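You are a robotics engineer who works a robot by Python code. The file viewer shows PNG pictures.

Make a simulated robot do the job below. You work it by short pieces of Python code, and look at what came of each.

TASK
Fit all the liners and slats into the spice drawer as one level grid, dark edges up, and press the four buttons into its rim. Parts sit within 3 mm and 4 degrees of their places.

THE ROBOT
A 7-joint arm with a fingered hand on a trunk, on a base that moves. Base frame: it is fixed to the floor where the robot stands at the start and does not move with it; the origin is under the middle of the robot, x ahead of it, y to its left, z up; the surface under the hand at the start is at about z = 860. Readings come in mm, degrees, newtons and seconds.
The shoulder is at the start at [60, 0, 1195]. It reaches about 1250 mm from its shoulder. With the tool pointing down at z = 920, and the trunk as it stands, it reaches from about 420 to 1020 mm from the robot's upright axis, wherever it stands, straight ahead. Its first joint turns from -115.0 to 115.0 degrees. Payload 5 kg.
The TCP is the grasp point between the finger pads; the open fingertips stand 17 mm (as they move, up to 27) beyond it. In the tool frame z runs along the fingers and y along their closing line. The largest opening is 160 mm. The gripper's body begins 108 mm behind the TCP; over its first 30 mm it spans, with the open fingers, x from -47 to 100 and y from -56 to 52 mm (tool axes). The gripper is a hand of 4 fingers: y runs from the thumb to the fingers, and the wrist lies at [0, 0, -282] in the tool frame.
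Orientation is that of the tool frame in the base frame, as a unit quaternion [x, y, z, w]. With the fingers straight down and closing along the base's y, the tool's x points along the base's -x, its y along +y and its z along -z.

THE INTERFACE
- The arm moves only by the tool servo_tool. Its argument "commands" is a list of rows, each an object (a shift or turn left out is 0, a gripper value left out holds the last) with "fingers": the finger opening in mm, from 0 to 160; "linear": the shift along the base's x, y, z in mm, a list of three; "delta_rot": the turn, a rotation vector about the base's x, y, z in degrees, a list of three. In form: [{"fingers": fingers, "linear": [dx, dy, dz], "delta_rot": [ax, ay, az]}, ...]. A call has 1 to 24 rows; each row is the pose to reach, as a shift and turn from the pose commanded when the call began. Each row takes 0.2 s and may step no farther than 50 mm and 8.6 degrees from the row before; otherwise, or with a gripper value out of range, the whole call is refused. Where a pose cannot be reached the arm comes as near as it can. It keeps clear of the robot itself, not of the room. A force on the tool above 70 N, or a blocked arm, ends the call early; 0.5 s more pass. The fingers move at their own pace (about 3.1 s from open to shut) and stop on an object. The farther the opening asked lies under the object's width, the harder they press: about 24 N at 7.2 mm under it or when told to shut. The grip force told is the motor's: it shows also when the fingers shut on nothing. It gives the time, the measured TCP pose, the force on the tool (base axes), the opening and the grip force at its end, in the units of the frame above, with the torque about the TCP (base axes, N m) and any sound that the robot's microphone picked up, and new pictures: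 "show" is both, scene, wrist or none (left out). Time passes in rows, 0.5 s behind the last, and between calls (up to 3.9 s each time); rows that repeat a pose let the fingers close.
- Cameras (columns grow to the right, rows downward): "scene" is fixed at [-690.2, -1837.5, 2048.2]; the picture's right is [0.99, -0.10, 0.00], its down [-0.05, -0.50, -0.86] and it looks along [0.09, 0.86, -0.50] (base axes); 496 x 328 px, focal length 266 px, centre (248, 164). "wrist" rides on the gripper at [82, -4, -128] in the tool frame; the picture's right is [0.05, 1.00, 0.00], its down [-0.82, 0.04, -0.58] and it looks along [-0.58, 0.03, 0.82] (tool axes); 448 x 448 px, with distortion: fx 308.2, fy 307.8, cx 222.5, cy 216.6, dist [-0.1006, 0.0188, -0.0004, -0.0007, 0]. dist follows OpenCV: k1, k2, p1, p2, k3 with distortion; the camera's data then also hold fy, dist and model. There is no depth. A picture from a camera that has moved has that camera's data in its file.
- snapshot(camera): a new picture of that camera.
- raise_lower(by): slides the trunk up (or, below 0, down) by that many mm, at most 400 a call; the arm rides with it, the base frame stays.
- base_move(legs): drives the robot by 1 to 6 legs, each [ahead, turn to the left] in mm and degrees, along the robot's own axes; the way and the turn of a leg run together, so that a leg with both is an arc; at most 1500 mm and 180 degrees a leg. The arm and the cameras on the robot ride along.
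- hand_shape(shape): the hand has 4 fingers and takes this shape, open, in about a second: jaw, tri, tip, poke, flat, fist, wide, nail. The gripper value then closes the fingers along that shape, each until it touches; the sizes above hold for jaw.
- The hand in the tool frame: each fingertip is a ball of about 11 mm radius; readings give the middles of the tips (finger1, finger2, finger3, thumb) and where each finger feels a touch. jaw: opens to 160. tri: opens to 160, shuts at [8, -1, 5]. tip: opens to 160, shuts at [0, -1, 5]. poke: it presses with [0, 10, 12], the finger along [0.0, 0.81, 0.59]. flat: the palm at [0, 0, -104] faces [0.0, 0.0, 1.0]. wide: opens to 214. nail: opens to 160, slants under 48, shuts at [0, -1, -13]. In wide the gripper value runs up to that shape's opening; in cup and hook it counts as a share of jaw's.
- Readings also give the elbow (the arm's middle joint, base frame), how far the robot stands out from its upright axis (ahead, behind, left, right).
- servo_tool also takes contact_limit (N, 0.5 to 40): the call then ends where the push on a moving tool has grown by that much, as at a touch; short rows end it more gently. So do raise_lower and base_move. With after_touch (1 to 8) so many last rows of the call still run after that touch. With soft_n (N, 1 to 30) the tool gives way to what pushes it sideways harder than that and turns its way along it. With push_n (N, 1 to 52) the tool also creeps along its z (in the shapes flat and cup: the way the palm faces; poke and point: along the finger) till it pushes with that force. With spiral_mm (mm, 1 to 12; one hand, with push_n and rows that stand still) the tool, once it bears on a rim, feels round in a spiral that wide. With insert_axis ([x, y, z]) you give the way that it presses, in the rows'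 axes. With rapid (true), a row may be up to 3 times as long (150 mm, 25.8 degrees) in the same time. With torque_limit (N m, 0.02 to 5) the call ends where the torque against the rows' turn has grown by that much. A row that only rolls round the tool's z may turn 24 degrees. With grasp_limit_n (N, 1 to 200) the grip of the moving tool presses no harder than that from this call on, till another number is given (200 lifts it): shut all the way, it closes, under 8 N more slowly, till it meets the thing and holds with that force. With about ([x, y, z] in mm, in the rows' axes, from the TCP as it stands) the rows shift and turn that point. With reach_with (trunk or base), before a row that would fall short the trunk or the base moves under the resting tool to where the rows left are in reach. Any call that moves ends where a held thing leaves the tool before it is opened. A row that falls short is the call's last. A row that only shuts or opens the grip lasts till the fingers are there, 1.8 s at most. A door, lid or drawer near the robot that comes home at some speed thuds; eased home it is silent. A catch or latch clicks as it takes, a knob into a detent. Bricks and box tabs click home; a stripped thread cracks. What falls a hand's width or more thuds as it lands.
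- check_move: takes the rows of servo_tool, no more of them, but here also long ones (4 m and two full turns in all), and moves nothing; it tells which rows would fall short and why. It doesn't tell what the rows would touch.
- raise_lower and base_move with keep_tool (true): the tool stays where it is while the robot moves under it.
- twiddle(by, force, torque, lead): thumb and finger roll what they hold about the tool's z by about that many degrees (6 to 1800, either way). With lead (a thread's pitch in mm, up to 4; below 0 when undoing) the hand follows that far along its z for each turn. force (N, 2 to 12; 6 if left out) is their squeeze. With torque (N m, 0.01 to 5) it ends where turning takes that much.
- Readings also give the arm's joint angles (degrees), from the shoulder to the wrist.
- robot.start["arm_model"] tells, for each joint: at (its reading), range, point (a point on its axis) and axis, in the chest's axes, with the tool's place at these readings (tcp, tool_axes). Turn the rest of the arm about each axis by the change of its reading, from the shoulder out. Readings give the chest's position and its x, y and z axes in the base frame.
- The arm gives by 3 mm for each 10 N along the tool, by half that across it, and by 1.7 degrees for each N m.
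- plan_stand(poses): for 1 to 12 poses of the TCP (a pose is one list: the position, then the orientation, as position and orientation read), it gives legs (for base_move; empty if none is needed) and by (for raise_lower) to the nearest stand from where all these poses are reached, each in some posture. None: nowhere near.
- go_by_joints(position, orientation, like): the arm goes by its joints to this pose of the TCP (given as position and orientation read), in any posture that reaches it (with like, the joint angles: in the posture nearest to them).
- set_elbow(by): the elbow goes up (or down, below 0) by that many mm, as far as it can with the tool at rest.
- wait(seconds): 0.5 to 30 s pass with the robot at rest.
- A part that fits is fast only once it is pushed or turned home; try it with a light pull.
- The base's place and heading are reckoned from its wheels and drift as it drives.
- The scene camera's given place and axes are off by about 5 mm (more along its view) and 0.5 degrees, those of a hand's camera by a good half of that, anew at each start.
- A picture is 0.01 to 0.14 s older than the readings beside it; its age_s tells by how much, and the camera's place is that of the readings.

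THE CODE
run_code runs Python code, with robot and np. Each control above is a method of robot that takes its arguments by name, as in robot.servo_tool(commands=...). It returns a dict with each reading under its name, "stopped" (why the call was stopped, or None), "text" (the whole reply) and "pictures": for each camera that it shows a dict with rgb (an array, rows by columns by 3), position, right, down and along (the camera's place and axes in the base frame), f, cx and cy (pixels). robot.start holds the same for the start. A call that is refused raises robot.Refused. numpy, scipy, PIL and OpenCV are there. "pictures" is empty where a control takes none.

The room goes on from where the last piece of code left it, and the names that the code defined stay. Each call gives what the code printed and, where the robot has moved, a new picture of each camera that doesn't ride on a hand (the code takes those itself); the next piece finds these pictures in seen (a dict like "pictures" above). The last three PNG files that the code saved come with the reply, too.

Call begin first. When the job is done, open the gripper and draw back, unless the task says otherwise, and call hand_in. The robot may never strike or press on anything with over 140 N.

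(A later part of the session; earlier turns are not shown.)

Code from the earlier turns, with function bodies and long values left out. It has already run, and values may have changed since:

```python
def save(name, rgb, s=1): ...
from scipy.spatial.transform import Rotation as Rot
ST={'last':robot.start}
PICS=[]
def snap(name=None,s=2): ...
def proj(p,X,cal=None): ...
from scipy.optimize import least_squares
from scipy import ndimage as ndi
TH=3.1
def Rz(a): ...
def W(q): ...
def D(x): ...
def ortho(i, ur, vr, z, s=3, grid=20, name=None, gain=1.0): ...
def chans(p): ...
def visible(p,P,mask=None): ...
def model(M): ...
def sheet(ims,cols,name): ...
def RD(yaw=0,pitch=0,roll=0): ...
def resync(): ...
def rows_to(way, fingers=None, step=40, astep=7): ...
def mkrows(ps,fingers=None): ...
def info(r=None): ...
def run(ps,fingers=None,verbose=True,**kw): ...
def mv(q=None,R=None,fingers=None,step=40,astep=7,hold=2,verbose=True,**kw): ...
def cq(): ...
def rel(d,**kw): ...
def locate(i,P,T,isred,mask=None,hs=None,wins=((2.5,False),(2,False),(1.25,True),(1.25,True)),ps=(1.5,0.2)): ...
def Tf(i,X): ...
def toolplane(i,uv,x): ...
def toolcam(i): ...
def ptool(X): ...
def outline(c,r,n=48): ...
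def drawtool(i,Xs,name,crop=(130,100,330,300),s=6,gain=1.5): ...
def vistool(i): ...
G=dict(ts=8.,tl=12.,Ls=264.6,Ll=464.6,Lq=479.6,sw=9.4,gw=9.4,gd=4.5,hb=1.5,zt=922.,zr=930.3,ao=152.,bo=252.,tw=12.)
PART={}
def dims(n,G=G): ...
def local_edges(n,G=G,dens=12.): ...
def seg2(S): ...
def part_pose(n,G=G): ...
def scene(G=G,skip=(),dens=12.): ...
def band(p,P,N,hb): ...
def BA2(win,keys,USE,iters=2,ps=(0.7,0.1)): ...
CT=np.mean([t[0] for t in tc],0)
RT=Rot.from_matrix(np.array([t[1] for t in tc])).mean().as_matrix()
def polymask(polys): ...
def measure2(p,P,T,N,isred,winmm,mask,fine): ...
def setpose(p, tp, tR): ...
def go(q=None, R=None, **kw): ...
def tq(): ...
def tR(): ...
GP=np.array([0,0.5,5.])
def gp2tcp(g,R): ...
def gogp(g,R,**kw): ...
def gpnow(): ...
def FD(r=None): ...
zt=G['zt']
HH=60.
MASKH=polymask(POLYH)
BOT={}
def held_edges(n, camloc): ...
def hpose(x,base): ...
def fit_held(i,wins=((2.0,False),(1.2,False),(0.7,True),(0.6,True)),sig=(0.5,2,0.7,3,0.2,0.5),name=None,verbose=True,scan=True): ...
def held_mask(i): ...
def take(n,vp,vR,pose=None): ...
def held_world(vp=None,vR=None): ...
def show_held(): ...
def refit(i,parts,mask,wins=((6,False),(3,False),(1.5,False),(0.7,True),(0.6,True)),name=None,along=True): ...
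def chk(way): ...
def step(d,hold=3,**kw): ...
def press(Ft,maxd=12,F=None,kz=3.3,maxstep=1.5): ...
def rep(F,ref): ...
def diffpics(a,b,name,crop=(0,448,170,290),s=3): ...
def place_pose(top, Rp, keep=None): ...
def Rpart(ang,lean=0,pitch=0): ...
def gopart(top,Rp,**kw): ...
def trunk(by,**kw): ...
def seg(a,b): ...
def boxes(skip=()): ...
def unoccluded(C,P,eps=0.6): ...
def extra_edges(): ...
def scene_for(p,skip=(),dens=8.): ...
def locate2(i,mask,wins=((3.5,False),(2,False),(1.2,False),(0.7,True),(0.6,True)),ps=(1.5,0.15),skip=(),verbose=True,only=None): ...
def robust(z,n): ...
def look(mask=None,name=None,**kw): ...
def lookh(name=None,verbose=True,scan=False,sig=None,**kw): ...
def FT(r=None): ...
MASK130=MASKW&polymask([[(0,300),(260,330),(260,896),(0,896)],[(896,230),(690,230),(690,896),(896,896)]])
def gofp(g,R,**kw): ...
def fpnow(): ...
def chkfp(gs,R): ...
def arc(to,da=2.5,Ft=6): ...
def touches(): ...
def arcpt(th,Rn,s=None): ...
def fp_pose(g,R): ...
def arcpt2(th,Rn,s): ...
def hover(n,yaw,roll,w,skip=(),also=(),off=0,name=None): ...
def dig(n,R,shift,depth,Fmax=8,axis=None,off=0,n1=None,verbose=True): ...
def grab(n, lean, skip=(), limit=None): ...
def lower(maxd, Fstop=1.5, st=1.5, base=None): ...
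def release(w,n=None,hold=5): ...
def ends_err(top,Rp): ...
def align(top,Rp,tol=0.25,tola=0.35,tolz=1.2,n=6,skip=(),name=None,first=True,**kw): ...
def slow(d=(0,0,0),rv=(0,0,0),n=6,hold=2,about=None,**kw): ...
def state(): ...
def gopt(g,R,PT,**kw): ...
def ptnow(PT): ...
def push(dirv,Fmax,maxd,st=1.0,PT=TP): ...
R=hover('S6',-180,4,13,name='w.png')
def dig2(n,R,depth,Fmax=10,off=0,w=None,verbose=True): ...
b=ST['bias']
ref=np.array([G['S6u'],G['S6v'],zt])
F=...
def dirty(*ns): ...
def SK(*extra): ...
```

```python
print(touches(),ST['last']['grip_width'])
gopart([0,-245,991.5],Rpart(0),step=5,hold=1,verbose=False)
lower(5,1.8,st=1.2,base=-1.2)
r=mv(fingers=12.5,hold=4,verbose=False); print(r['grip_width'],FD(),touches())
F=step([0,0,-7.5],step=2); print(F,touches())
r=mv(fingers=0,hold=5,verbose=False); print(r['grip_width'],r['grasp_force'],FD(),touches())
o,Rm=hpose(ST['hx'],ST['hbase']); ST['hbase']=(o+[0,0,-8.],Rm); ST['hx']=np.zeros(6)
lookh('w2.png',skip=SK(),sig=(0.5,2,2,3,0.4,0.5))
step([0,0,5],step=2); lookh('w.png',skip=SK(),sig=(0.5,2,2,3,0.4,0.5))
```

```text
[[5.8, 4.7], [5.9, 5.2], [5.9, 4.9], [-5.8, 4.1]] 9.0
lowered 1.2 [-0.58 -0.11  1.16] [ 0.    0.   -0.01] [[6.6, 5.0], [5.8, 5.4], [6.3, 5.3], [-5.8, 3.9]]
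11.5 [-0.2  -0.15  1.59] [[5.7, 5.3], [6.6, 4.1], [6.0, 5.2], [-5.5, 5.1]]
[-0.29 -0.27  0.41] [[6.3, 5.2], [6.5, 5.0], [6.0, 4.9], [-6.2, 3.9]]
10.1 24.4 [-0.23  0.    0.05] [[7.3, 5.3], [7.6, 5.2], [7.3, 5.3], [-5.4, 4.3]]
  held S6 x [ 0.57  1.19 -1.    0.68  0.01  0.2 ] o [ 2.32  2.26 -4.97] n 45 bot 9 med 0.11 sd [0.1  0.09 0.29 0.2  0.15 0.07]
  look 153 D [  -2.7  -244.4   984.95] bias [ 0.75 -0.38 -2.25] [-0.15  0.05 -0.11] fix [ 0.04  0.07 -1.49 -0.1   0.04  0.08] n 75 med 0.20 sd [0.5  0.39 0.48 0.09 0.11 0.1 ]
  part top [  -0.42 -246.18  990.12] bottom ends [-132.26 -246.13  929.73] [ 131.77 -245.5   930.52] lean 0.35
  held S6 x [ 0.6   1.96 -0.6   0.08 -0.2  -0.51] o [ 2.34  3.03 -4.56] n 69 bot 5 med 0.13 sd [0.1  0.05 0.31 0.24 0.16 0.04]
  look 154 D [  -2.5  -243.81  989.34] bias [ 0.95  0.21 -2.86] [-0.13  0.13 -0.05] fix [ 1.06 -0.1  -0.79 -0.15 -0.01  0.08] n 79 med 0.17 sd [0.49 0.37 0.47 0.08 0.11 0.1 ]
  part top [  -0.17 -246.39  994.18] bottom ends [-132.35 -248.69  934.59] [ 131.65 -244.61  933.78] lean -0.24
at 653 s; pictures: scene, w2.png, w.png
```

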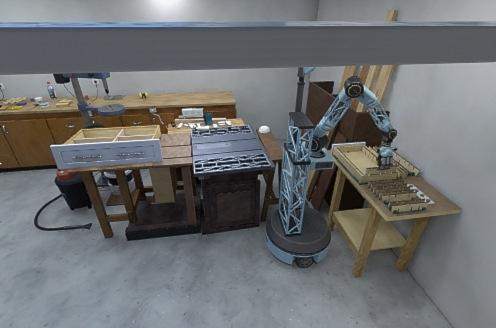

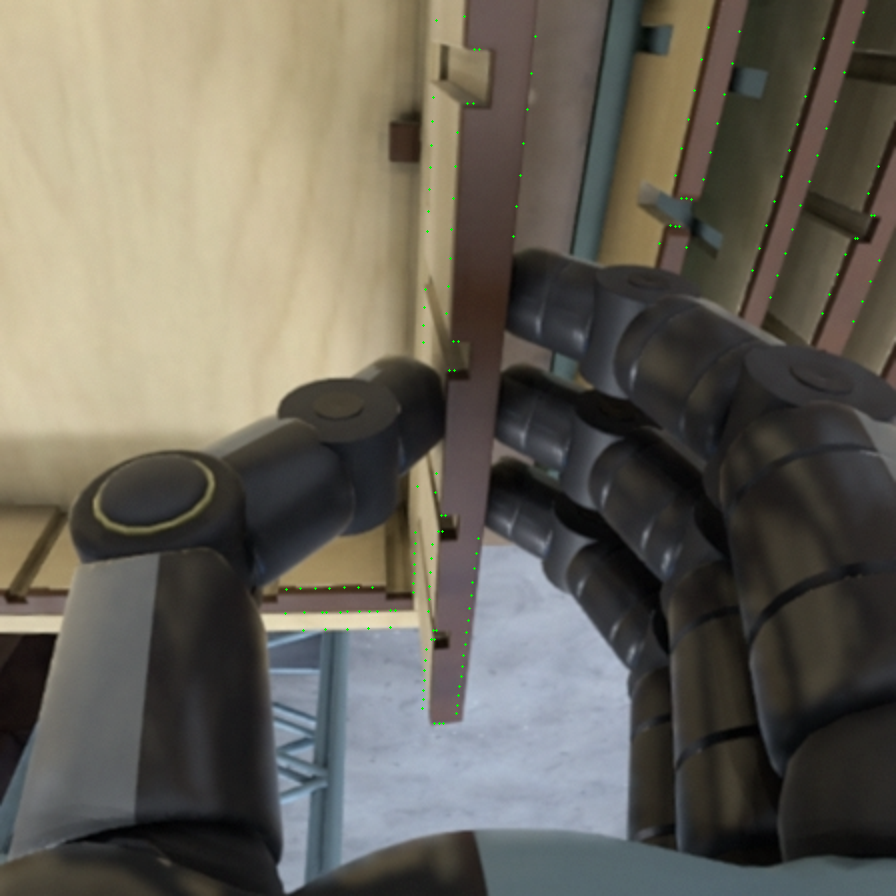

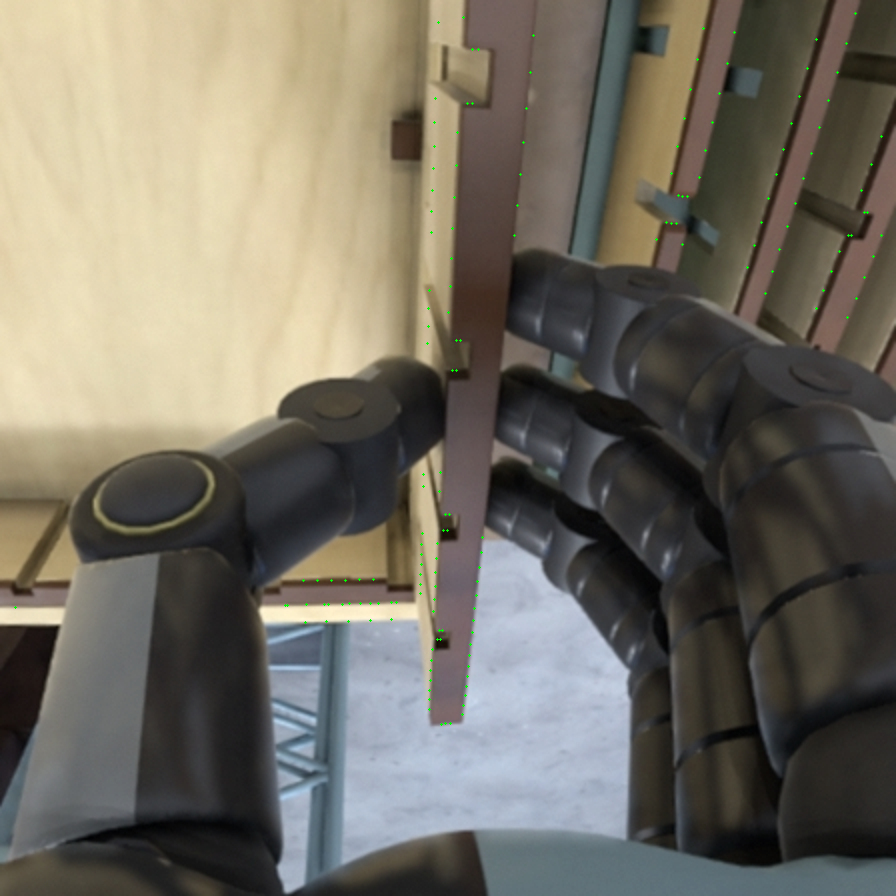

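```python
def held_edges(n,camloc):
    P,T,N=local_edges(n,G,6.); fac=((camloc-P)*N).sum(1)>0; P=P.copy(); P[fac,2]-=G['hb']; kind=np.zeros(len(P),int)
    L,t,slots=dims(n); sg=np.sign(camloc[1]); pre='A%d' if PART[n]['kind']=='S' else 'V%d'
    if abs(camloc[1])>t/2+3:
        groove=PART[n]['liner'] and PART[n]['side']==sg
        bs=[G[pre%j] for j in (PART[n]['tops'] if groove else BOT[n])]
        a=np.arange(-L/2+3,L/2-2,6.); a=np.array([x for x in a if all(abs(x-s)>7 for s in bs)])
        Pb=np.c_[a,np.full(len(a),sg*t/2),np.full(len(a),-HH)]; Tb=np.tile([1.,0,0],(len(a),1)); Nb=np.tile([0,0,-1.],(len(a),1))
        ex=[]
        for s in bs:
            for e in(-1,1):
                for z in (np.arange(-58,-20,6.) if groove else np.arange(-58,-34,4.)): ex.append([s+e*4.5,sg*t/2,z,-e])
        if ex:
            ex=np.array(ex); Pb=np.r_[Pb,ex[:,:3]]; Tb=np.r_[Tb,np.tile([0,0,1.],(len(ex),1))]; Nb=np.r_[Nb,np.c_[ex[:,3],np.zeros((len(ex),2))]]
        P=np.r_[P,Pb]; T=np.r_[T,Tb]; N=np.r_[N,Nb]; kind=np.r_[kind,np.ones(len(Pb),int)]
    return P,T,N,kind
def roll_scan(i,x,base,n,rng=5):
    p=PICS[i]; out=[]
    for dr in np.arange(-rng,rng+.01,0.2):
        x2=x.copy(); x2[3]+=dr; o,Rm=hpose(x2,base); P,T,N,k=held_edges(n,(CT-o)@Rm)
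        if (k==1).sum()<4: continue
        Q=P[k==1]@Rm.T+o; Tq=T[k==1]@Rm.T; qq=(Q-CT)@RT; ok=(qq[:,2]>0)&(np.hypot(qq[:,0],qq[:,1])<1.2*qq[:,2]); Q,Tq=Q[ok],Tq[ok]
        uv=ptool(Q); t=ptool(Q+Tq)-uv; t/=np.linalg.norm(t,axis=1)[:,None]; nn=np.c_[-t[:,1],t[:,0]]
        ij=np.clip(np.round(uv),0,447).astype(int); ok=(uv>3).all(1)&(uv<444).all(1)&MASKH[ij[:,1],ij[:,0]]; uv,nn=uv[ok],nn[ok]
        f=lambda s:np.stack([ndi.map_coordinates(c,[(uv+s*nn)[:,1],(uv+s*nn)[:,0]],order=1) for c in chans(p)[1]],1)
        out.append((dr,np.minimum(np.linalg.norm(f(0.6)-f(-0.6),axis=1),25).mean()))
    return np.array(out)
sc=roll_scan(ST['pic'],ST['hx'],ST['hbase'],'S6'); print(sc.T)
save('w.png',PICS[ST['pic']]['rgb'][0:200,180:290],6)
```

```text
[[-5.   -4.8  -4.6  -4.4  -4.2  -4.   -3.8  -3.6  -3.4  -3.2  -3.   -2.8  -2.6  -2.4  -2.2  -2.   -1.8  -1.6  -1.4  -1.2  -1.   -0.8  -0.6  -0.4
  -0.2   0.    0.2   0.4   0.6   0.8   1.    1.2   1.4   1.6   1.8   2.    2.2   2.4   2.6   2.8   3.    3.2   3.4   3.6   3.8   4.    4.2   4.4
   4.6   4.8   5.  ]
 [17.91 14.98 12.87 11.63 10.63  9.79  8.96  8.2   8.17  7.67  7.84  8.22  8.1   8.41  9.23  9.8  10.31 11.12 11.64 12.06 12.39 12.7  12.37 11.98
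  12.05 12.42 12.22 12.63 13.2  14.04 14.59 15.7  17.28 18.81 19.85 20.22 20.34 20.38 20.16 19.33 18.48 17.74 17.22 16.48 15.8  14.59 13.51 12.66
  11.73 11.16 11.02]]
at 653 s; pictures: w.png
```

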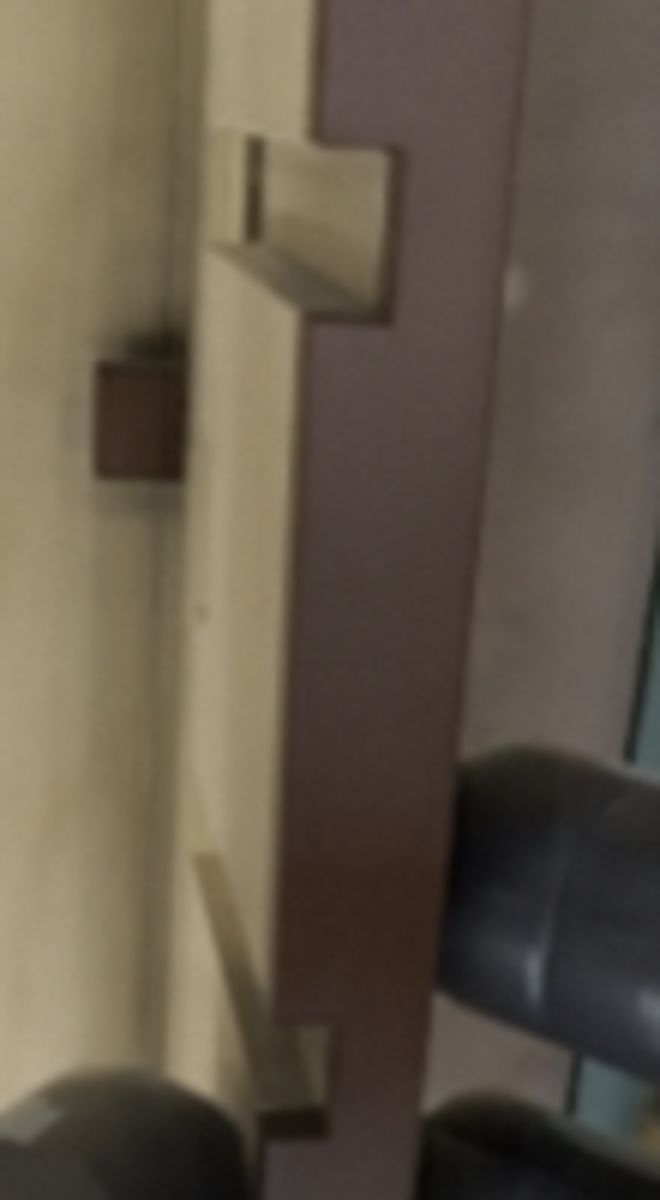

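```python
def fit_held(i,wins=((2.0,False),(1.2,False),(0.7,True),(0.6,True)),sig=(0.6,2,1.5,4,0.4,0.7),name=None,verbose=True,scan=True):
    p=PICS[i]; n=ST['held']; base=ST['hbase']; vp,vR=vistool(i); Rv=vR.as_matrix(); x=ST['hx'].copy(); sig=np.array(sig,float); xp=x.copy()
    def wpts(x,P):
        o,Rm=hpose(x,base); return (P@Rm.T+o)@Rv.T+vp
    def edges(x):
        o,Rm=hpose(x,base); P,T,N,kind=held_edges(n,(CT-o)@Rm); return P,T@Rm.T@Rv.T,N@Rm.T@Rv.T,kind
    for it,(win,fine) in enumerate(wins):
        if it==2:
            sc=roll_scan(i,x,base,n,rng=5 if scan else 3)
            if len(sc):
                pk=[k for k in range(1,len(sc)-1) if sc[k,1]>=sc[k-1,1] and sc[k,1]>=sc[k+1,1]]
                if pk: k=max(pk,key=lambda k:sc[k,1]*np.exp(-sc[k,0]**2/120)); x[3]+=sc[k,0]
        P,T,N,kind=edges(x)
        if it<2: k=kind==0; P,T,N,kind=P[k],T[k],N[k],kind[k]
        idx,uv,nn,w=measure2(p,wpts(x,P),T,N,kind==0,win,MASKH,fine); xs=x.copy()
        def rs(y):
            pr=(y-xp)/sig
            pr[3]=(y[3]-xs[3])/(0.05 if it<2 else 0.4)
            return np.concatenate([((proj(p,wpts(y,P[idx]))-uv)*nn).sum(1)*w/0.5,pr,[y[4]/0.5]])
        s=least_squares(rs,x,loss=lambda z:robust(z,len(idx)),f_scale=1.5); x=s.x
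    ST['hx']=x; o,Rm=hpose(x,base); sd=np.sqrt(np.diag(np.linalg.inv(s.jac.T@s.jac)))
    if verbose: print('  held',n,'x',x,'o',o,'n',len(idx),'bot',int((kind[idx]==1).sum()),'med %.2f'%(np.median(np.abs(s.fun))*.5),'sd',sd)
def still(n=5):
    mv(hold=n,verbose=False); return FD(),FT()
def zero(k=3):
    a=[still() for _ in range(k)]; ST['F0']=np.mean([x[0] for x in a],0); ST['T0']=np.mean([x[1] for x in a],0); print('  zero',ST['F0'],ST['T0'])
def load(Rp): return (FD()-ST['F0'])@Rp,(FT()-ST['T0'])@Rp
def descend(Rp,maxd,Fs=0.9,st=0.8,verbose=True):
    tot=0; blocked=False
    while tot<maxd-1e-6:
        s=min(st,maxd-tot); step([0,0,-s],hold=3); tot+=s; F,T=load(Rp)
        if F[2]>Fs or abs(T[1])>Fs*0.15:
            still(); F2,T2=load(Rp); F=(F+F2)/2; T=(T+T2)/2
            if F[2]>Fs or abs(T[1])>Fs*0.15: blocked=True; break
    if verbose: print('  down %.1f'%tot,'blocked' if blocked else 'free','F',F,'T',T)
    return tot,blocked
def wiggle(Rp,across=2.0,along=0.8,yaw=0.0,cyc=1,n=16):
    p,R=ST['cmd']; ps=[]; Rb=Rz(TH)@Rp
    for k in range(1,n+1):
        t=k/n*2*np.pi*cyc
        d=Rb@np.array([along*np.sin(3*t),across*np.sin(t),0]); ps.append((p+d,Rot.from_rotvec([0,0,yaw*np.sin(2*t)],degrees=True)*R))
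    run(ps+[ps[-1]]*4,verbose=False); F,T=load(Rp); print('  wiggle',across,along,yaw,'F',F,'T',T); return F,T
def where(top,Rp,name=None):
    lookh(skip=SK(),verbose=False,name=name); e=ends_err(top,Rp); o,Rm=held_world()
    print('  at along %.2f'%e[:,0].mean(),'across',e[:,1],'z',e[:,2],'lean %.2f'%np.degrees(np.arcsin((Rp.T@Rm)[2,1])),'hx',ST['hx']); return e
Rp=Rpart(0); ZT=930.4
lookh(skip=SK(),scan=True)
align([0,-233.8,ZT+HH+3.5],Rp,tol=0.5,tola=0.4,n=8,skip=SK(),name='w2.png')
zero(); descend(Rp,8); where([0,-233.8,ZT+HH],Rp,'w.png')
```

```text
held S6 x [ 0.62  2.06 -0.46  2.39 -0.19 -0.49] o [ 2.37  3.13 -4.42] n 107 bot 44 med 0.16 sd [0.07 0.05 0.23 0.12 0.11 0.03]
  look 155 D [  -2.49 -243.79  989.38] bias [ 0.95  0.23 -2.82] [-0.13  0.12 -0.04] fix [ 1.04 -0.05 -0.75 -0.15 -0.01  0.09] n 79 med 0.14 sd [0.48 0.37 0.47 0.08 0.11 0.1 ]
  part top [  -0.14 -246.48  994.09] bottom ends [-132.33 -246.39  934.48] [ 131.67 -242.25  933.78] lean 2.07
  align 0 along 1.63 across [0.22 0.13] z [0.5  1.65] lean 0.24 hx [ 0.62  2.03 -0.43  2.29 -0.21 -0.51]
  align 1 along -0.77 across [-0.54 -0.82] z [ 0.28 -1.74] lean -0.40 hx [ 0.63  2.02 -0.47  2.29 -0.2  -0.51]
  align 2 along -0.09 across [0.7  0.27] z [0.77 1.49] lean 0.09 hx [ 0.62  2.03 -0.45  2.3  -0.19 -0.51]
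  align 3 along 0.07 across [0.68 0.63] z [-1.35 -0.48] lean 0.22 hx [ 0.6   2.05 -0.47  2.46 -0.14 -0.59]
  align 4 along 0.27 across [0.27 0.49] z [0.36 1.7 ] lean 0.27 hx [ 0.61  2.05 -0.56  2.52 -0.07 -0.63]
  align 5 along -0.27 across [-0.16 -0.06] z [-0.13 -1.81] lean -0.12 hx [ 0.6   2.05 -0.51  2.54 -0.07 -0.63]
  align 6 along -0.73 across [-1.45 -1.24] z [0.23 0.72] lean -0.21 hx [ 0.61  2.05 -0.54  2.55 -0.04 -0.64]
  align 7 along 0.69 across [-0.34 -0.29] z [-0.13  0.65] lean -0.15 hx [ 0.6   2.05 -0.53  2.55 -0.05 -0.63]
  zero [-0.07 -0.07 -1.09] [ 0.01 -0.    0.  ]
  down 8.0 free F [0.03 0.18 0.3 ] T [-0.02 -0.08 -0.02]
  at along 1.82 across [0.46 1.24] z [-6.   -1.54] lean -0.47 hx [ 0.42  2.07 -0.68  2.28  0.65 -0.72]
at 673 s; pictures: scene, w2.png, w.png
```

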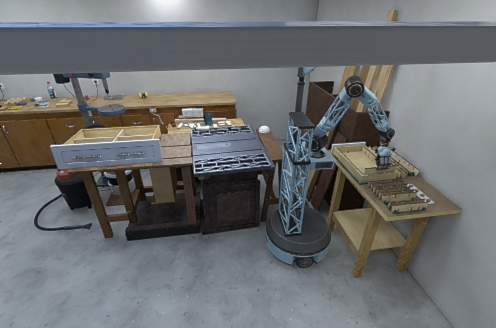

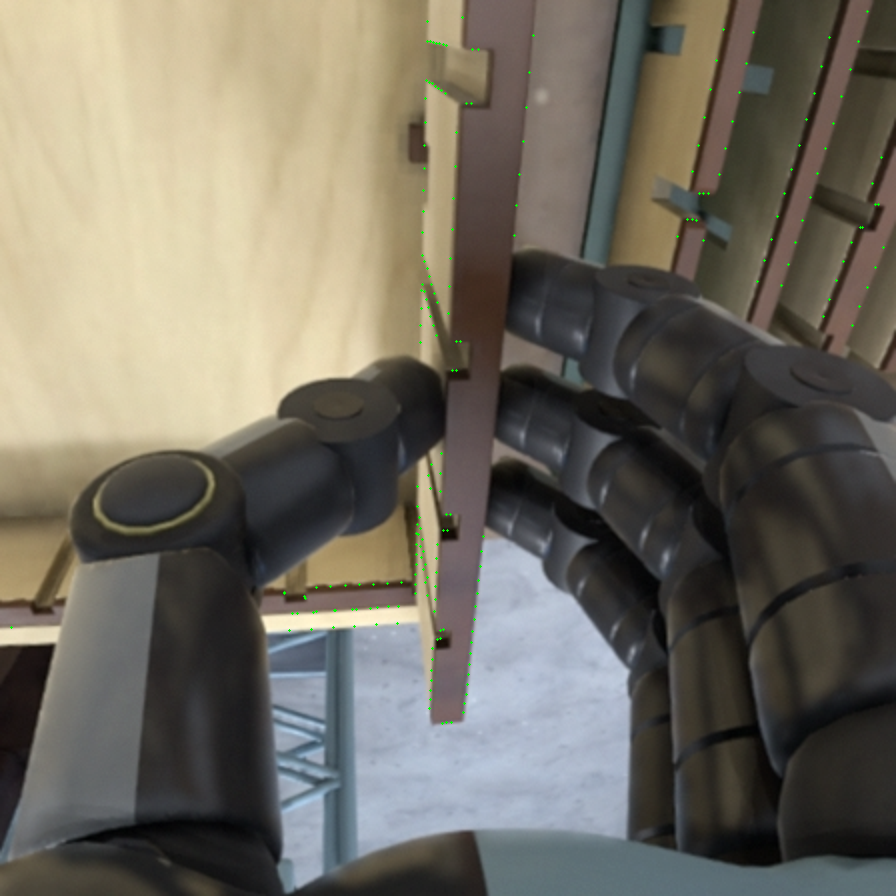

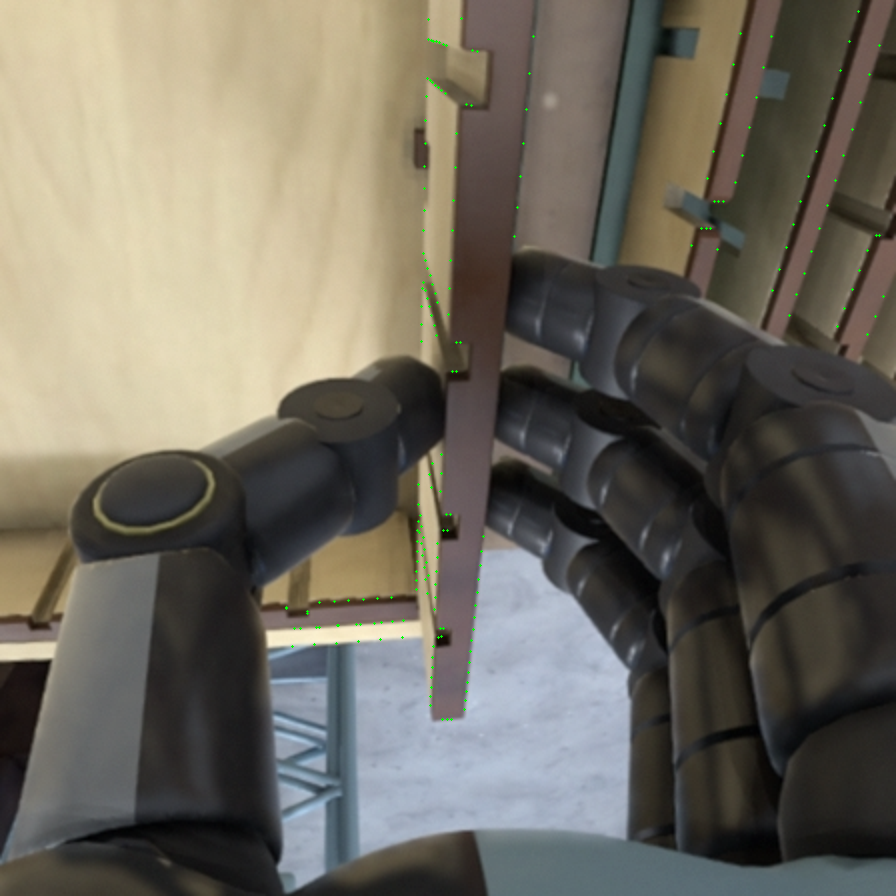

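```python
def stepp(Rp,a=0,b=0,z=0,yaw=0,n=3,hold=3):
    slow(Rp@np.array([a,b,z],float),[0,0,yaw],n=n,hold=hold); F,T=load(Rp); return F,T
for k in range(3):
    F,T=stepp(Rp,-0.9,-0.3); print(F,T)
wiggle(Rp,1.5,0.5)
e=where([0,-233.8,ZT+HH],Rp,'w.png')
```

```text
[-0.07  0.41 -0.42] [0.   0.03 0.01]
[-0.01  0.55 -0.29] [ 0.01 -0.   -0.08]
[-0.03  0.24  0.06] [-0.01 -0.01 -0.04]
  wiggle 1.5 0.5 0.0 F [0.07 0.28 0.07] T [-0.03 -0.01 -0.01]
  at along -1.84 across [ 0.78 -0.66] z [-4.48 -4.1 ] lean 0.85 hx [ 0.59  2.41 -0.45  3.58 -0.1  -0.34]
at 681 s; pictures: scene, w.png
```

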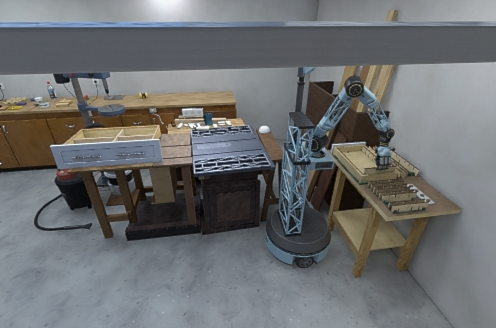

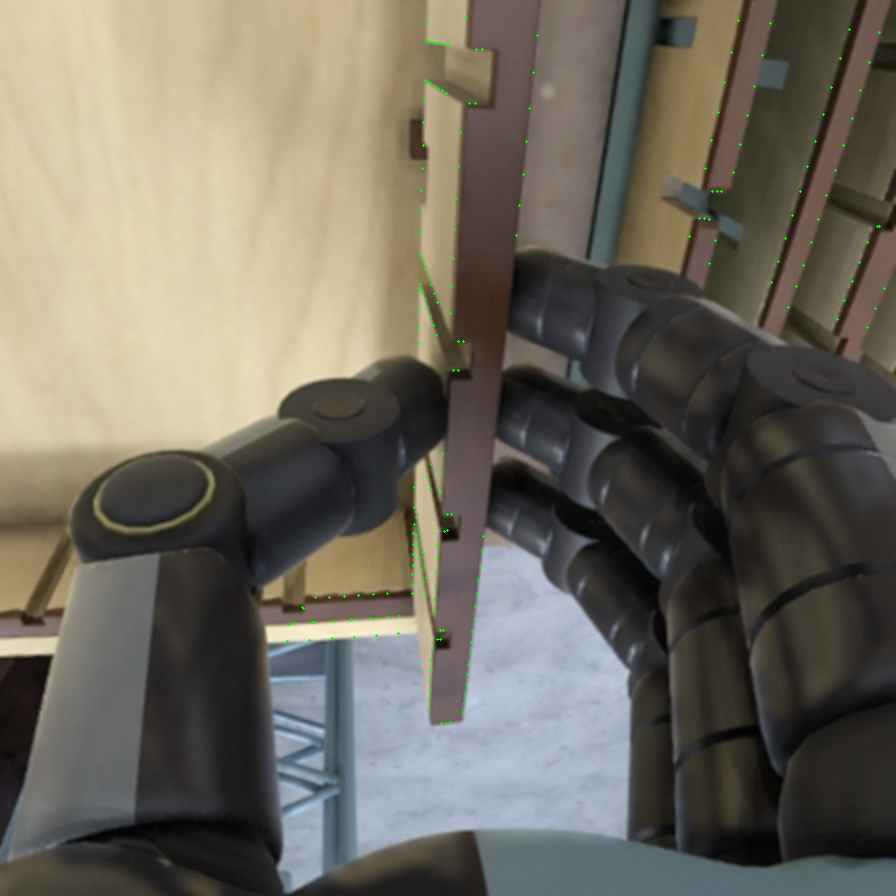

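```python
stepp(Rp,0.9,0.6)
def sink(Rp,maxd,Fs=2.0,st=3):
    tot=0
    while tot<maxd-1e-6:
        s=min(st,maxd-tot); step([0,0,-s],hold=2,step=1.5); tot+=s; F,T=load(Rp)
        if F[2]>Fs or abs(T[1])>0.2: print('  sink blocked at',tot,F,T,touches()); return tot,True
        if abs(F[0])>1.2 or abs(F[1])>1.2: stepp(Rp,np.clip(F[0]/3,-.6,.6),np.clip(F[1]/3,-.6,.6),n=2,hold=1)
    print('  sank',tot,F,T,touches()); return tot,False
sink(Rp,28); e=where([0,-233.8,ZT+HH],Rp,'w.png')
```

```text
sank 28 [ 0.44 -0.21  0.  ] [-0.02  0.01 -0.02] [[6.6, 5.1], [6.5, 5.0], [6.8, 4.9], [-4.6, 4.2]]
  at along -0.64 across [0.46 0.05] z [-33.77 -32.48] lean 0.33 hx [ 0.6   2.37 -0.45  3.2   0.06 -0.46]
at 692 s; pictures: scene, w.png
```

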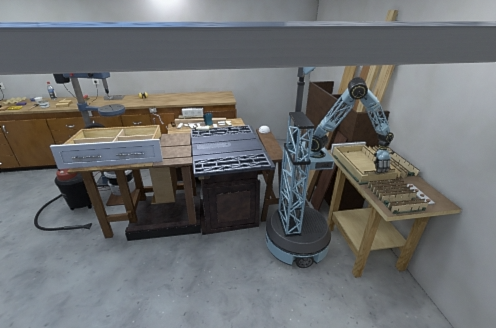

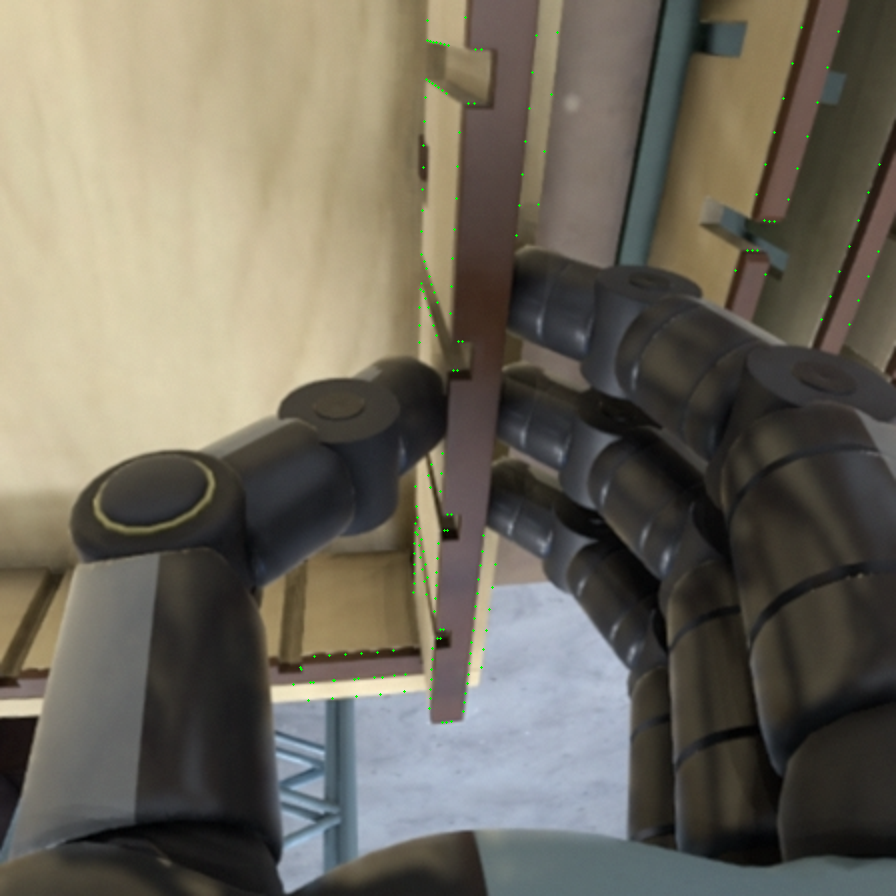

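```python
sink(Rp,4.5,st=1.5)
def seat(n,top,ang,w=None):
    release(w or dims(n)[1]+3,hold=6); PART[n]['where']='drawer'; PART[n]['pose']=(np.array(top,float),Rz(ang))
def refit3(i,n,mask,wins=((5,False),(3,False),(1.5,False),(0.7,True),(0.6,True))):
    # fit along, across, yaw, height and pitch of a placed part; the stored pose is not changed
    p=PICS[i]; o,Rm=part_pose(n); P,T,N=local_edges(n,G,4.); x=np.zeros(5)
    def wp(x):
        R2=Rz(x[2])@Rm@Rot.from_euler('y',x[4],degrees=True).as_matrix(); return W(P@R2.T+o+Rm@[x[0],x[1],x[3]]),T@R2.T@Rz(TH).T,N@R2.T@Rz(TH).T
    for win,fine in wins:
        Q,T2,N2=wp(x); dz=band(p,Q,N2,G['hb'])-Q
        idx,uv,nn,w=measure2(p,Q+dz,T2,N2,np.ones(len(Q),bool),win,mask,fine)
        s=least_squares(lambda y:np.concatenate([((proj(p,(wp(y)[0]+dz)[idx])-uv)*nn).sum(1)*w/0.5,y/[1,1,0.3,8,2]]),x,loss=lambda z:robust(z,len(idx)),f_scale=1.5); x=s.x
    print('  seat',n,'along %.2f across %.2f yaw %.2f dz %.2f pitch %.2f'%tuple(x),'n',len(idx),'sd',np.sqrt(np.diag(np.linalg.inv(s.jac.T@s.jac)))); return x
seat('S6',[0,-233.8,ZT],0)
snap('w2.png')
rel([0,0,25],step=8,hold=0,verbose=False)
go([10,-170,1030],RD(-180,20,0),fingers=130,hold=10)
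look(mask=MASK130,skip=SK('S6'),wins=((5,False),(3,False),(2,False),(1.2,False),(0.7,True)),name='w.png')
refit3(ST['pic'],'S6',MASK130)
ortho(ST['pic'],(-160,160),(-265,-190),930.4,3.5,10,name='w3.png')
```

```text
sank 4.5 [-0.14 -0.2  -0.25] [0.   0.01 0.01] [[6.1, 4.9], [6.9, 4.9], [7.2, 5.2], [-4.6, 4.7]]
released 14.2 [0.17 0.29 0.22] []
t700 D [   8.14 -169.76 1031.1 ] err [-0.09  0.45 -1.32] [ 0.19  0.41 -0.03] F [ 0.15  0.16 -0.05] T [ 0.02  0.02 -0.02] w 128.9 g 0.0 
  look 168 D [   9.27 -169.31 1032.25] bias [ 1.04  0.9  -0.17] [0.17 0.12 0.09] fix [ 1.53  0.44  0.51 -0.04 -0.21  0.07] n 190 med 0.17 sd [0.32 0.33 0.11 0.07 0.06 0.03]
  seat S6 along 0.58 across 0.87 yaw 0.01 dz 2.75 pitch -0.05 n 137 sd [0.18 0.18 0.09 0.58 0.3 ]
at 700 s; pictures: scene, w2.png, w.png, w3.png
```

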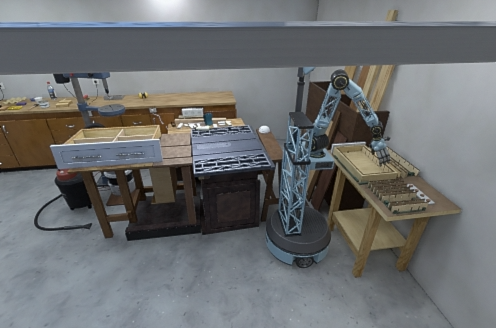

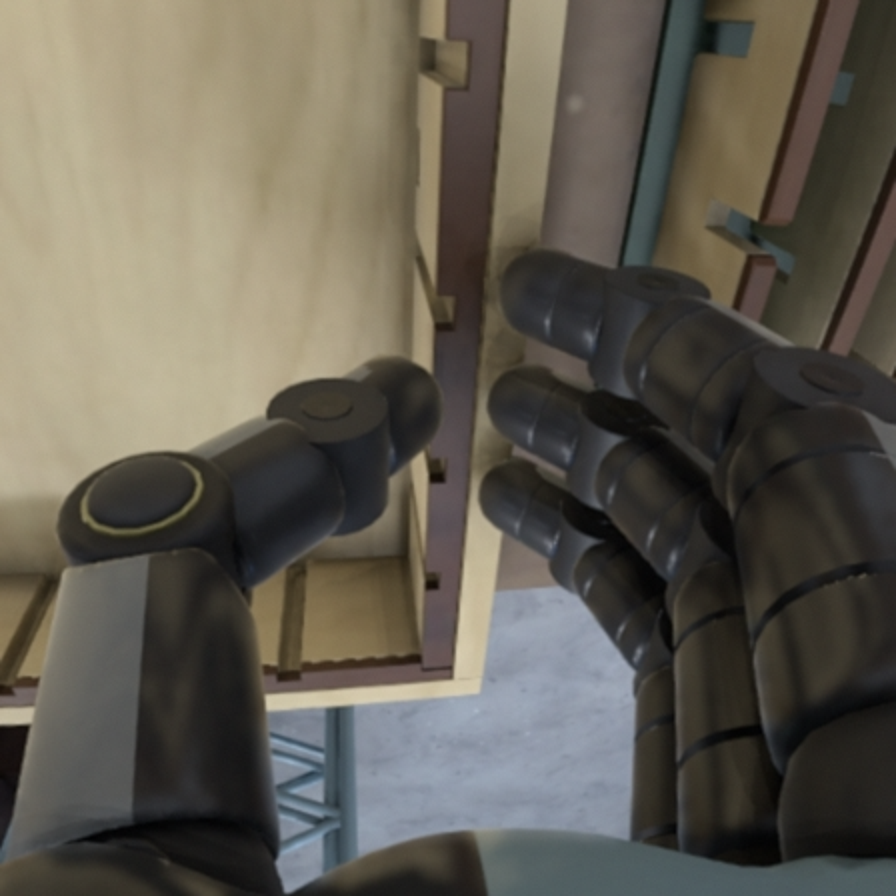

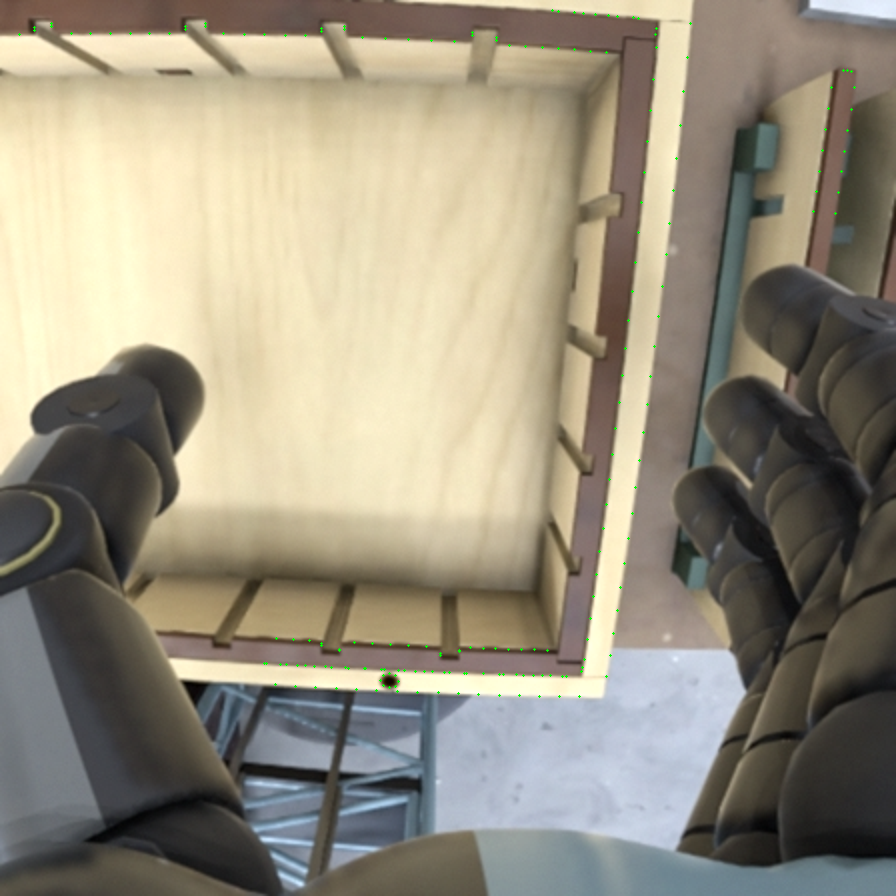

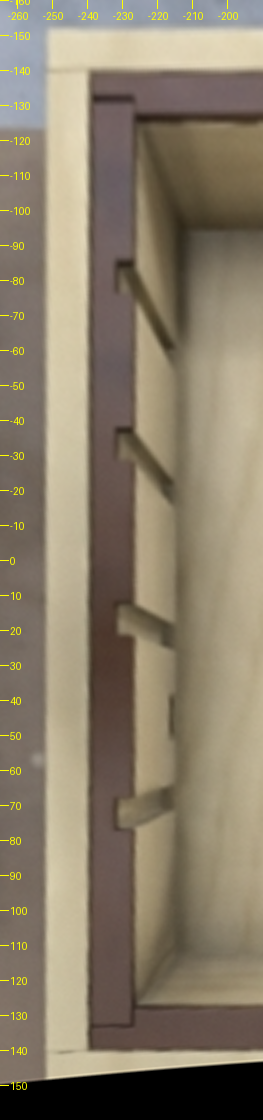

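```python
PART['S6']['pose']=(np.array([0.2,-233.5,ZT]),Rz(0))
go([0,-380,1040],RD(-180,0,4),fingers=13,hold=10,verbose=False)
R=hover('S2',-180,4,13,skip=SK())
F=dig2('S2',R,5,w=12,verbose=False,off=-0.0)
ref=np.array([G['S2u'],G['S2v'],zt])
mv(fingers=10,hold=5,verbose=False); F=press(16); rep(F,ref)
dirty('S1','S3')
grab('S2',0,skip=SK())
for k in range(5): F=step([0,0,6],step=3,hold=1); print(F,touches())
lookh('w.png',scan=True,skip=SK())
```

```text
look 169 D [   0.86 -392.2   998.12] bias [ 2.04  0.05 -0.81] [-0.02  0.1   0.01] fix [ 1.65 -0.35 -0.32 -0.04  0.03 -0.03] n 108 med 0.14 sd [0.3  0.33 0.17 0.08 0.08 0.05]
  look 170 D [  -0.67 -390.98  946.75] bias [ 1.51  0.43 -2.82] [-0.04  0.18 -0.09] fix [ 0.22 -1.42 -0.2   0.11  0.15 -0.07] n 105 med 0.13 sd [0.18 0.28 0.12 0.09 0.06 0.03]
  refit S2 [  -0.1  -392.11  923.81] ang 179.97 n 64 med 0.16
[56.1, 28.5, 27.1, 116.5, -26.3, 38.3, 75.7] [230.1, -215.4, 1561.7] [643.0, 310.0, 350.0, 407.0]
[ 0.    0.   -5.12] [-0.69 -0.62  3.33] 13.8 [(36.7, 2.5), None, None, (-36.7, -2.2)]
[ 0.    0.   -5.82] [-0.38 -0.84  3.03] 12.5 [(37.0, 2.0), (35.3, 1.9), None, (-34.9, -3.3)]
[  0.     0.   -13.99] [ 0.75 -0.11 17.6 ] 10.7 [(23.7, 1.9), (25.8, 2.0), (12.6, 3.9), (-18.9, 0.1)]
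closed 11.1 23.5 [[7.4, 5.4], [10.7, 3.9], [6.1, 5.3], [-5.8, 3.8]] [ 0.54  0.7  15.84]
  look 171 D [   0.29 -391.36  922.94] bias [1.9  0.33 5.36] [-0.9  -0.02 -0.06] fix [ 0.53 -0.44 -0.59  0.15 -0.    0.04] n 38 med 0.22 sd [0.25 0.38 0.13 0.13 0.09 0.07]
in hand [-0.39  1.79 -0.72] up [0. 0. 1.]
[0.62 0.37 2.8 ] [[5.7, 4.5], [10.0, 4.2], [6.1, 4.9], [-6.2, 4.3]]
[-0.91 -0.25 -1.3 ] [[6.1, 5.0], [5.8, 5.2], [5.5, 4.8], [-6.0, 4.0]]
[-0.2  -1.89 -0.5 ] [[6.8, 5.7], [5.8, 4.8], [6.2, 4.7], [-6.2, 2.7]]
[ 0.96 -0.85 -0.5 ] [[6.1, 5.1], [5.8, 5.1], [5.8, 5.6], [-6.3, 4.7]]
[-0.08  0.4  -1.  ] [[5.9, 4.7], [6.8, 4.4], [5.9, 4.8], [-6.1, 4.1]]
  held S2 x [ 0.   -0.3  -0.21  0.62 -0.03  0.06] o [-0.39  1.48 -0.93] n 108 bot 44 med 0.13 sd [0.09 0.05 0.25 0.09 0.12 0.03]
  look 172 D [  -0.76 -391.4   946.62] bias [ 0.85  0.29 -0.97] [ 0.18 -0.02 -0.03] fix [ 0.4   0.31 -1.37  0.12  0.04  0.06] n 40 med 0.12 sd [0.34 0.4  0.14 0.12 0.12 0.07]
  part top [  -1.15 -392.82  947.64] bottom ends [ 130.83 -391.19  887.59] [-133.2  -390.9   887.75] lean -1.70
at 748 s; pictures: scene, w.png
```

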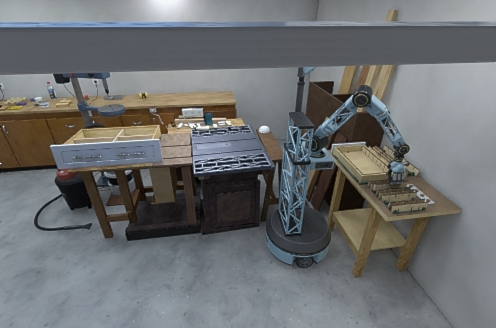

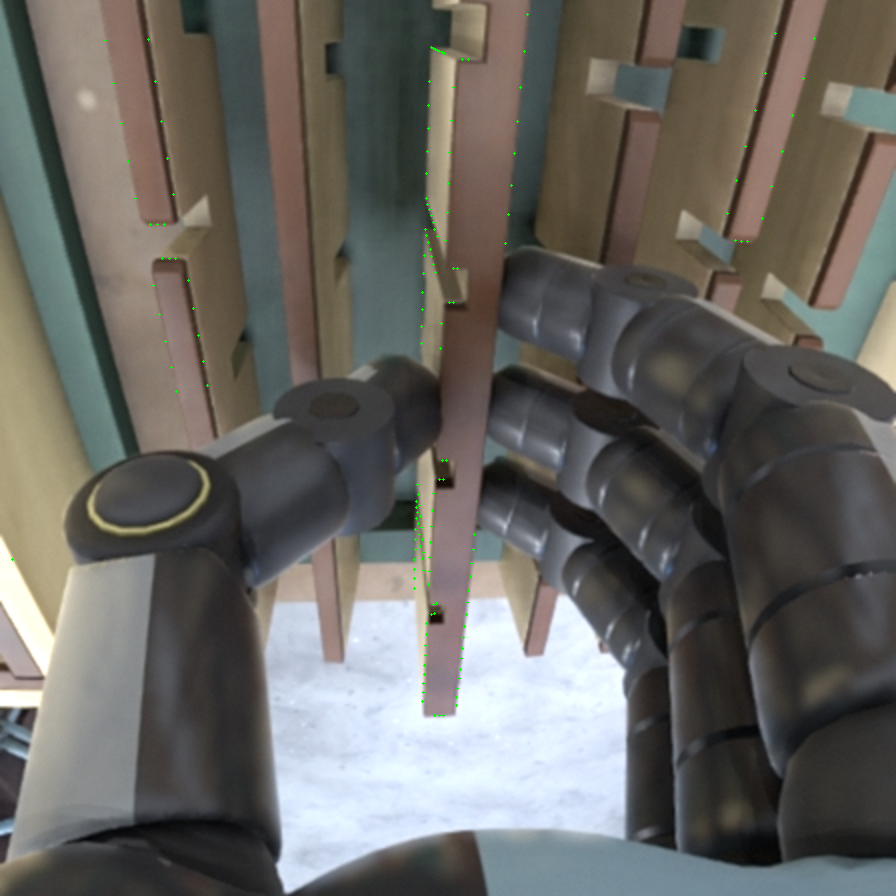

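```python
def smooth(q,R,vmax=20,wmax=5,hold=1,**kw):
    bp,bR=ST['bias']; tp=W(q)-bp; tR_=bR.inv()*R; p,Rc=ST['cmd']; d=tp-p; rv=(tR_*Rc.inv()).as_rotvec(degrees=True)
    n=int(max(3,np.ceil(1.5*np.linalg.norm(d)/vmax),np.ceil(1.5*np.linalg.norm(rv)/wmax)))
    m=int(np.ceil(n/(24-hold))); ps=[]
    for j in range(m):
        nn=int(np.ceil(n/m)); ps=[]
        for k in range(1,nn+1):
            f=k/nn; f=(j+f*f*(3-2*f))/m; ps.append((p+d*f,Rot.from_rotvec(rv*f,degrees=True)*Rc))
        r=run(ps+[ps[-1]]*hold,verbose=False,**kw)
        if r['stopped']: print('STOP',r['stopped']); return r
    if any('short' in l or 'out of reach' in l for l in r['text'].split('\n')): print([l for l in r['text'].split('\n') if 'short' in l or 'out of reach' in l])
    return r
def carry(top,Rp,**kw):
    q,R=place_pose(top,Rp); return smooth(q,R,**kw)
def inhand():
    i=snap(); PICS[i]['fix']=ST['fix'].copy(); fit_held(i,verbose=False,scan=False); print('  in hand',hpose(ST['hx'],ST['hbase'])[0],ST['hx'][3:],'w',ST['last']['grip_width'],ST['last']['grasp_force'],ST['last']['joint angles'])
carry([0,-392,1020],Rpart(180),vmax=12); inhand()
carry([20,-100,1020],Rpart(180)); inhand()
carry([40,0,1020],Rpart(270)); inhand()
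carry([20,150,1020],Rpart(360)); inhand()
Rp=Rpart(0)
carry([0,228,1015],Rp); lookh('w.png',skip=SK(),wins=((5,False),(3,False),(2,False),(1.2,False),(0.7,True))); print(ST['last']['elbow'],ST['last']['stands out'])
```

```text
in hand [-0.31  1.37 -0.49] [ 0.41 -0.16 -0.08] w 9.5 23.6 [57.4, 22.2, 29.0, 114.8, -21.9, 44.4, 72.1]
  in hand [-0.34  1.45 -0.18] [ 0.47 -0.44 -0.07] w 9.5 24.1 [35.7, 14.3, 37.0, 127.1, -20.5, 42.8, 102.7]
  in hand [-0.38  1.43 -0.08] [ 0.52 -0.21 -0.1 ] w 9.3 24.2 [47.2, 20.0, 61.0, 128.2, -28.5, 39.8, 30.1]
  in hand [-0.35  1.23  0.09] [ 0.26 -0.17 -0.04] w 9.5 24.5 [41.4, 39.7, 79.9, 124.2, -44.4, 54.0, -29.1]
  held S2 x [ 0.09 -0.56  0.6   0.12 -0.19 -0.06] o [-0.3   1.22 -0.11] n 108 bot 46 med 0.18 sd [0.09 0.05 0.25 0.11 0.14 0.04]
  look 177 D [   1.38  225.04 1015.01] bias [ 2.57 -1.44 -0.93] [ 0.04 -0.03  0.2 ] fix [ 0.88 -0.68  1.17  0.12  0.01 -0.01] n 88 med 0.17 sd [0.66 0.48 0.94 0.1  0.1  0.07]
  part top [   1.67  226.25 1015.23] bottom ends [-130.31  225.67  955.17] [133.72 226.83 955.29] lean 0.00
[361.5, -126.5, 1519.5] [564.0, 310.0, 350.0, 350.0]
at 770 s; pictures: scene, w.png
```

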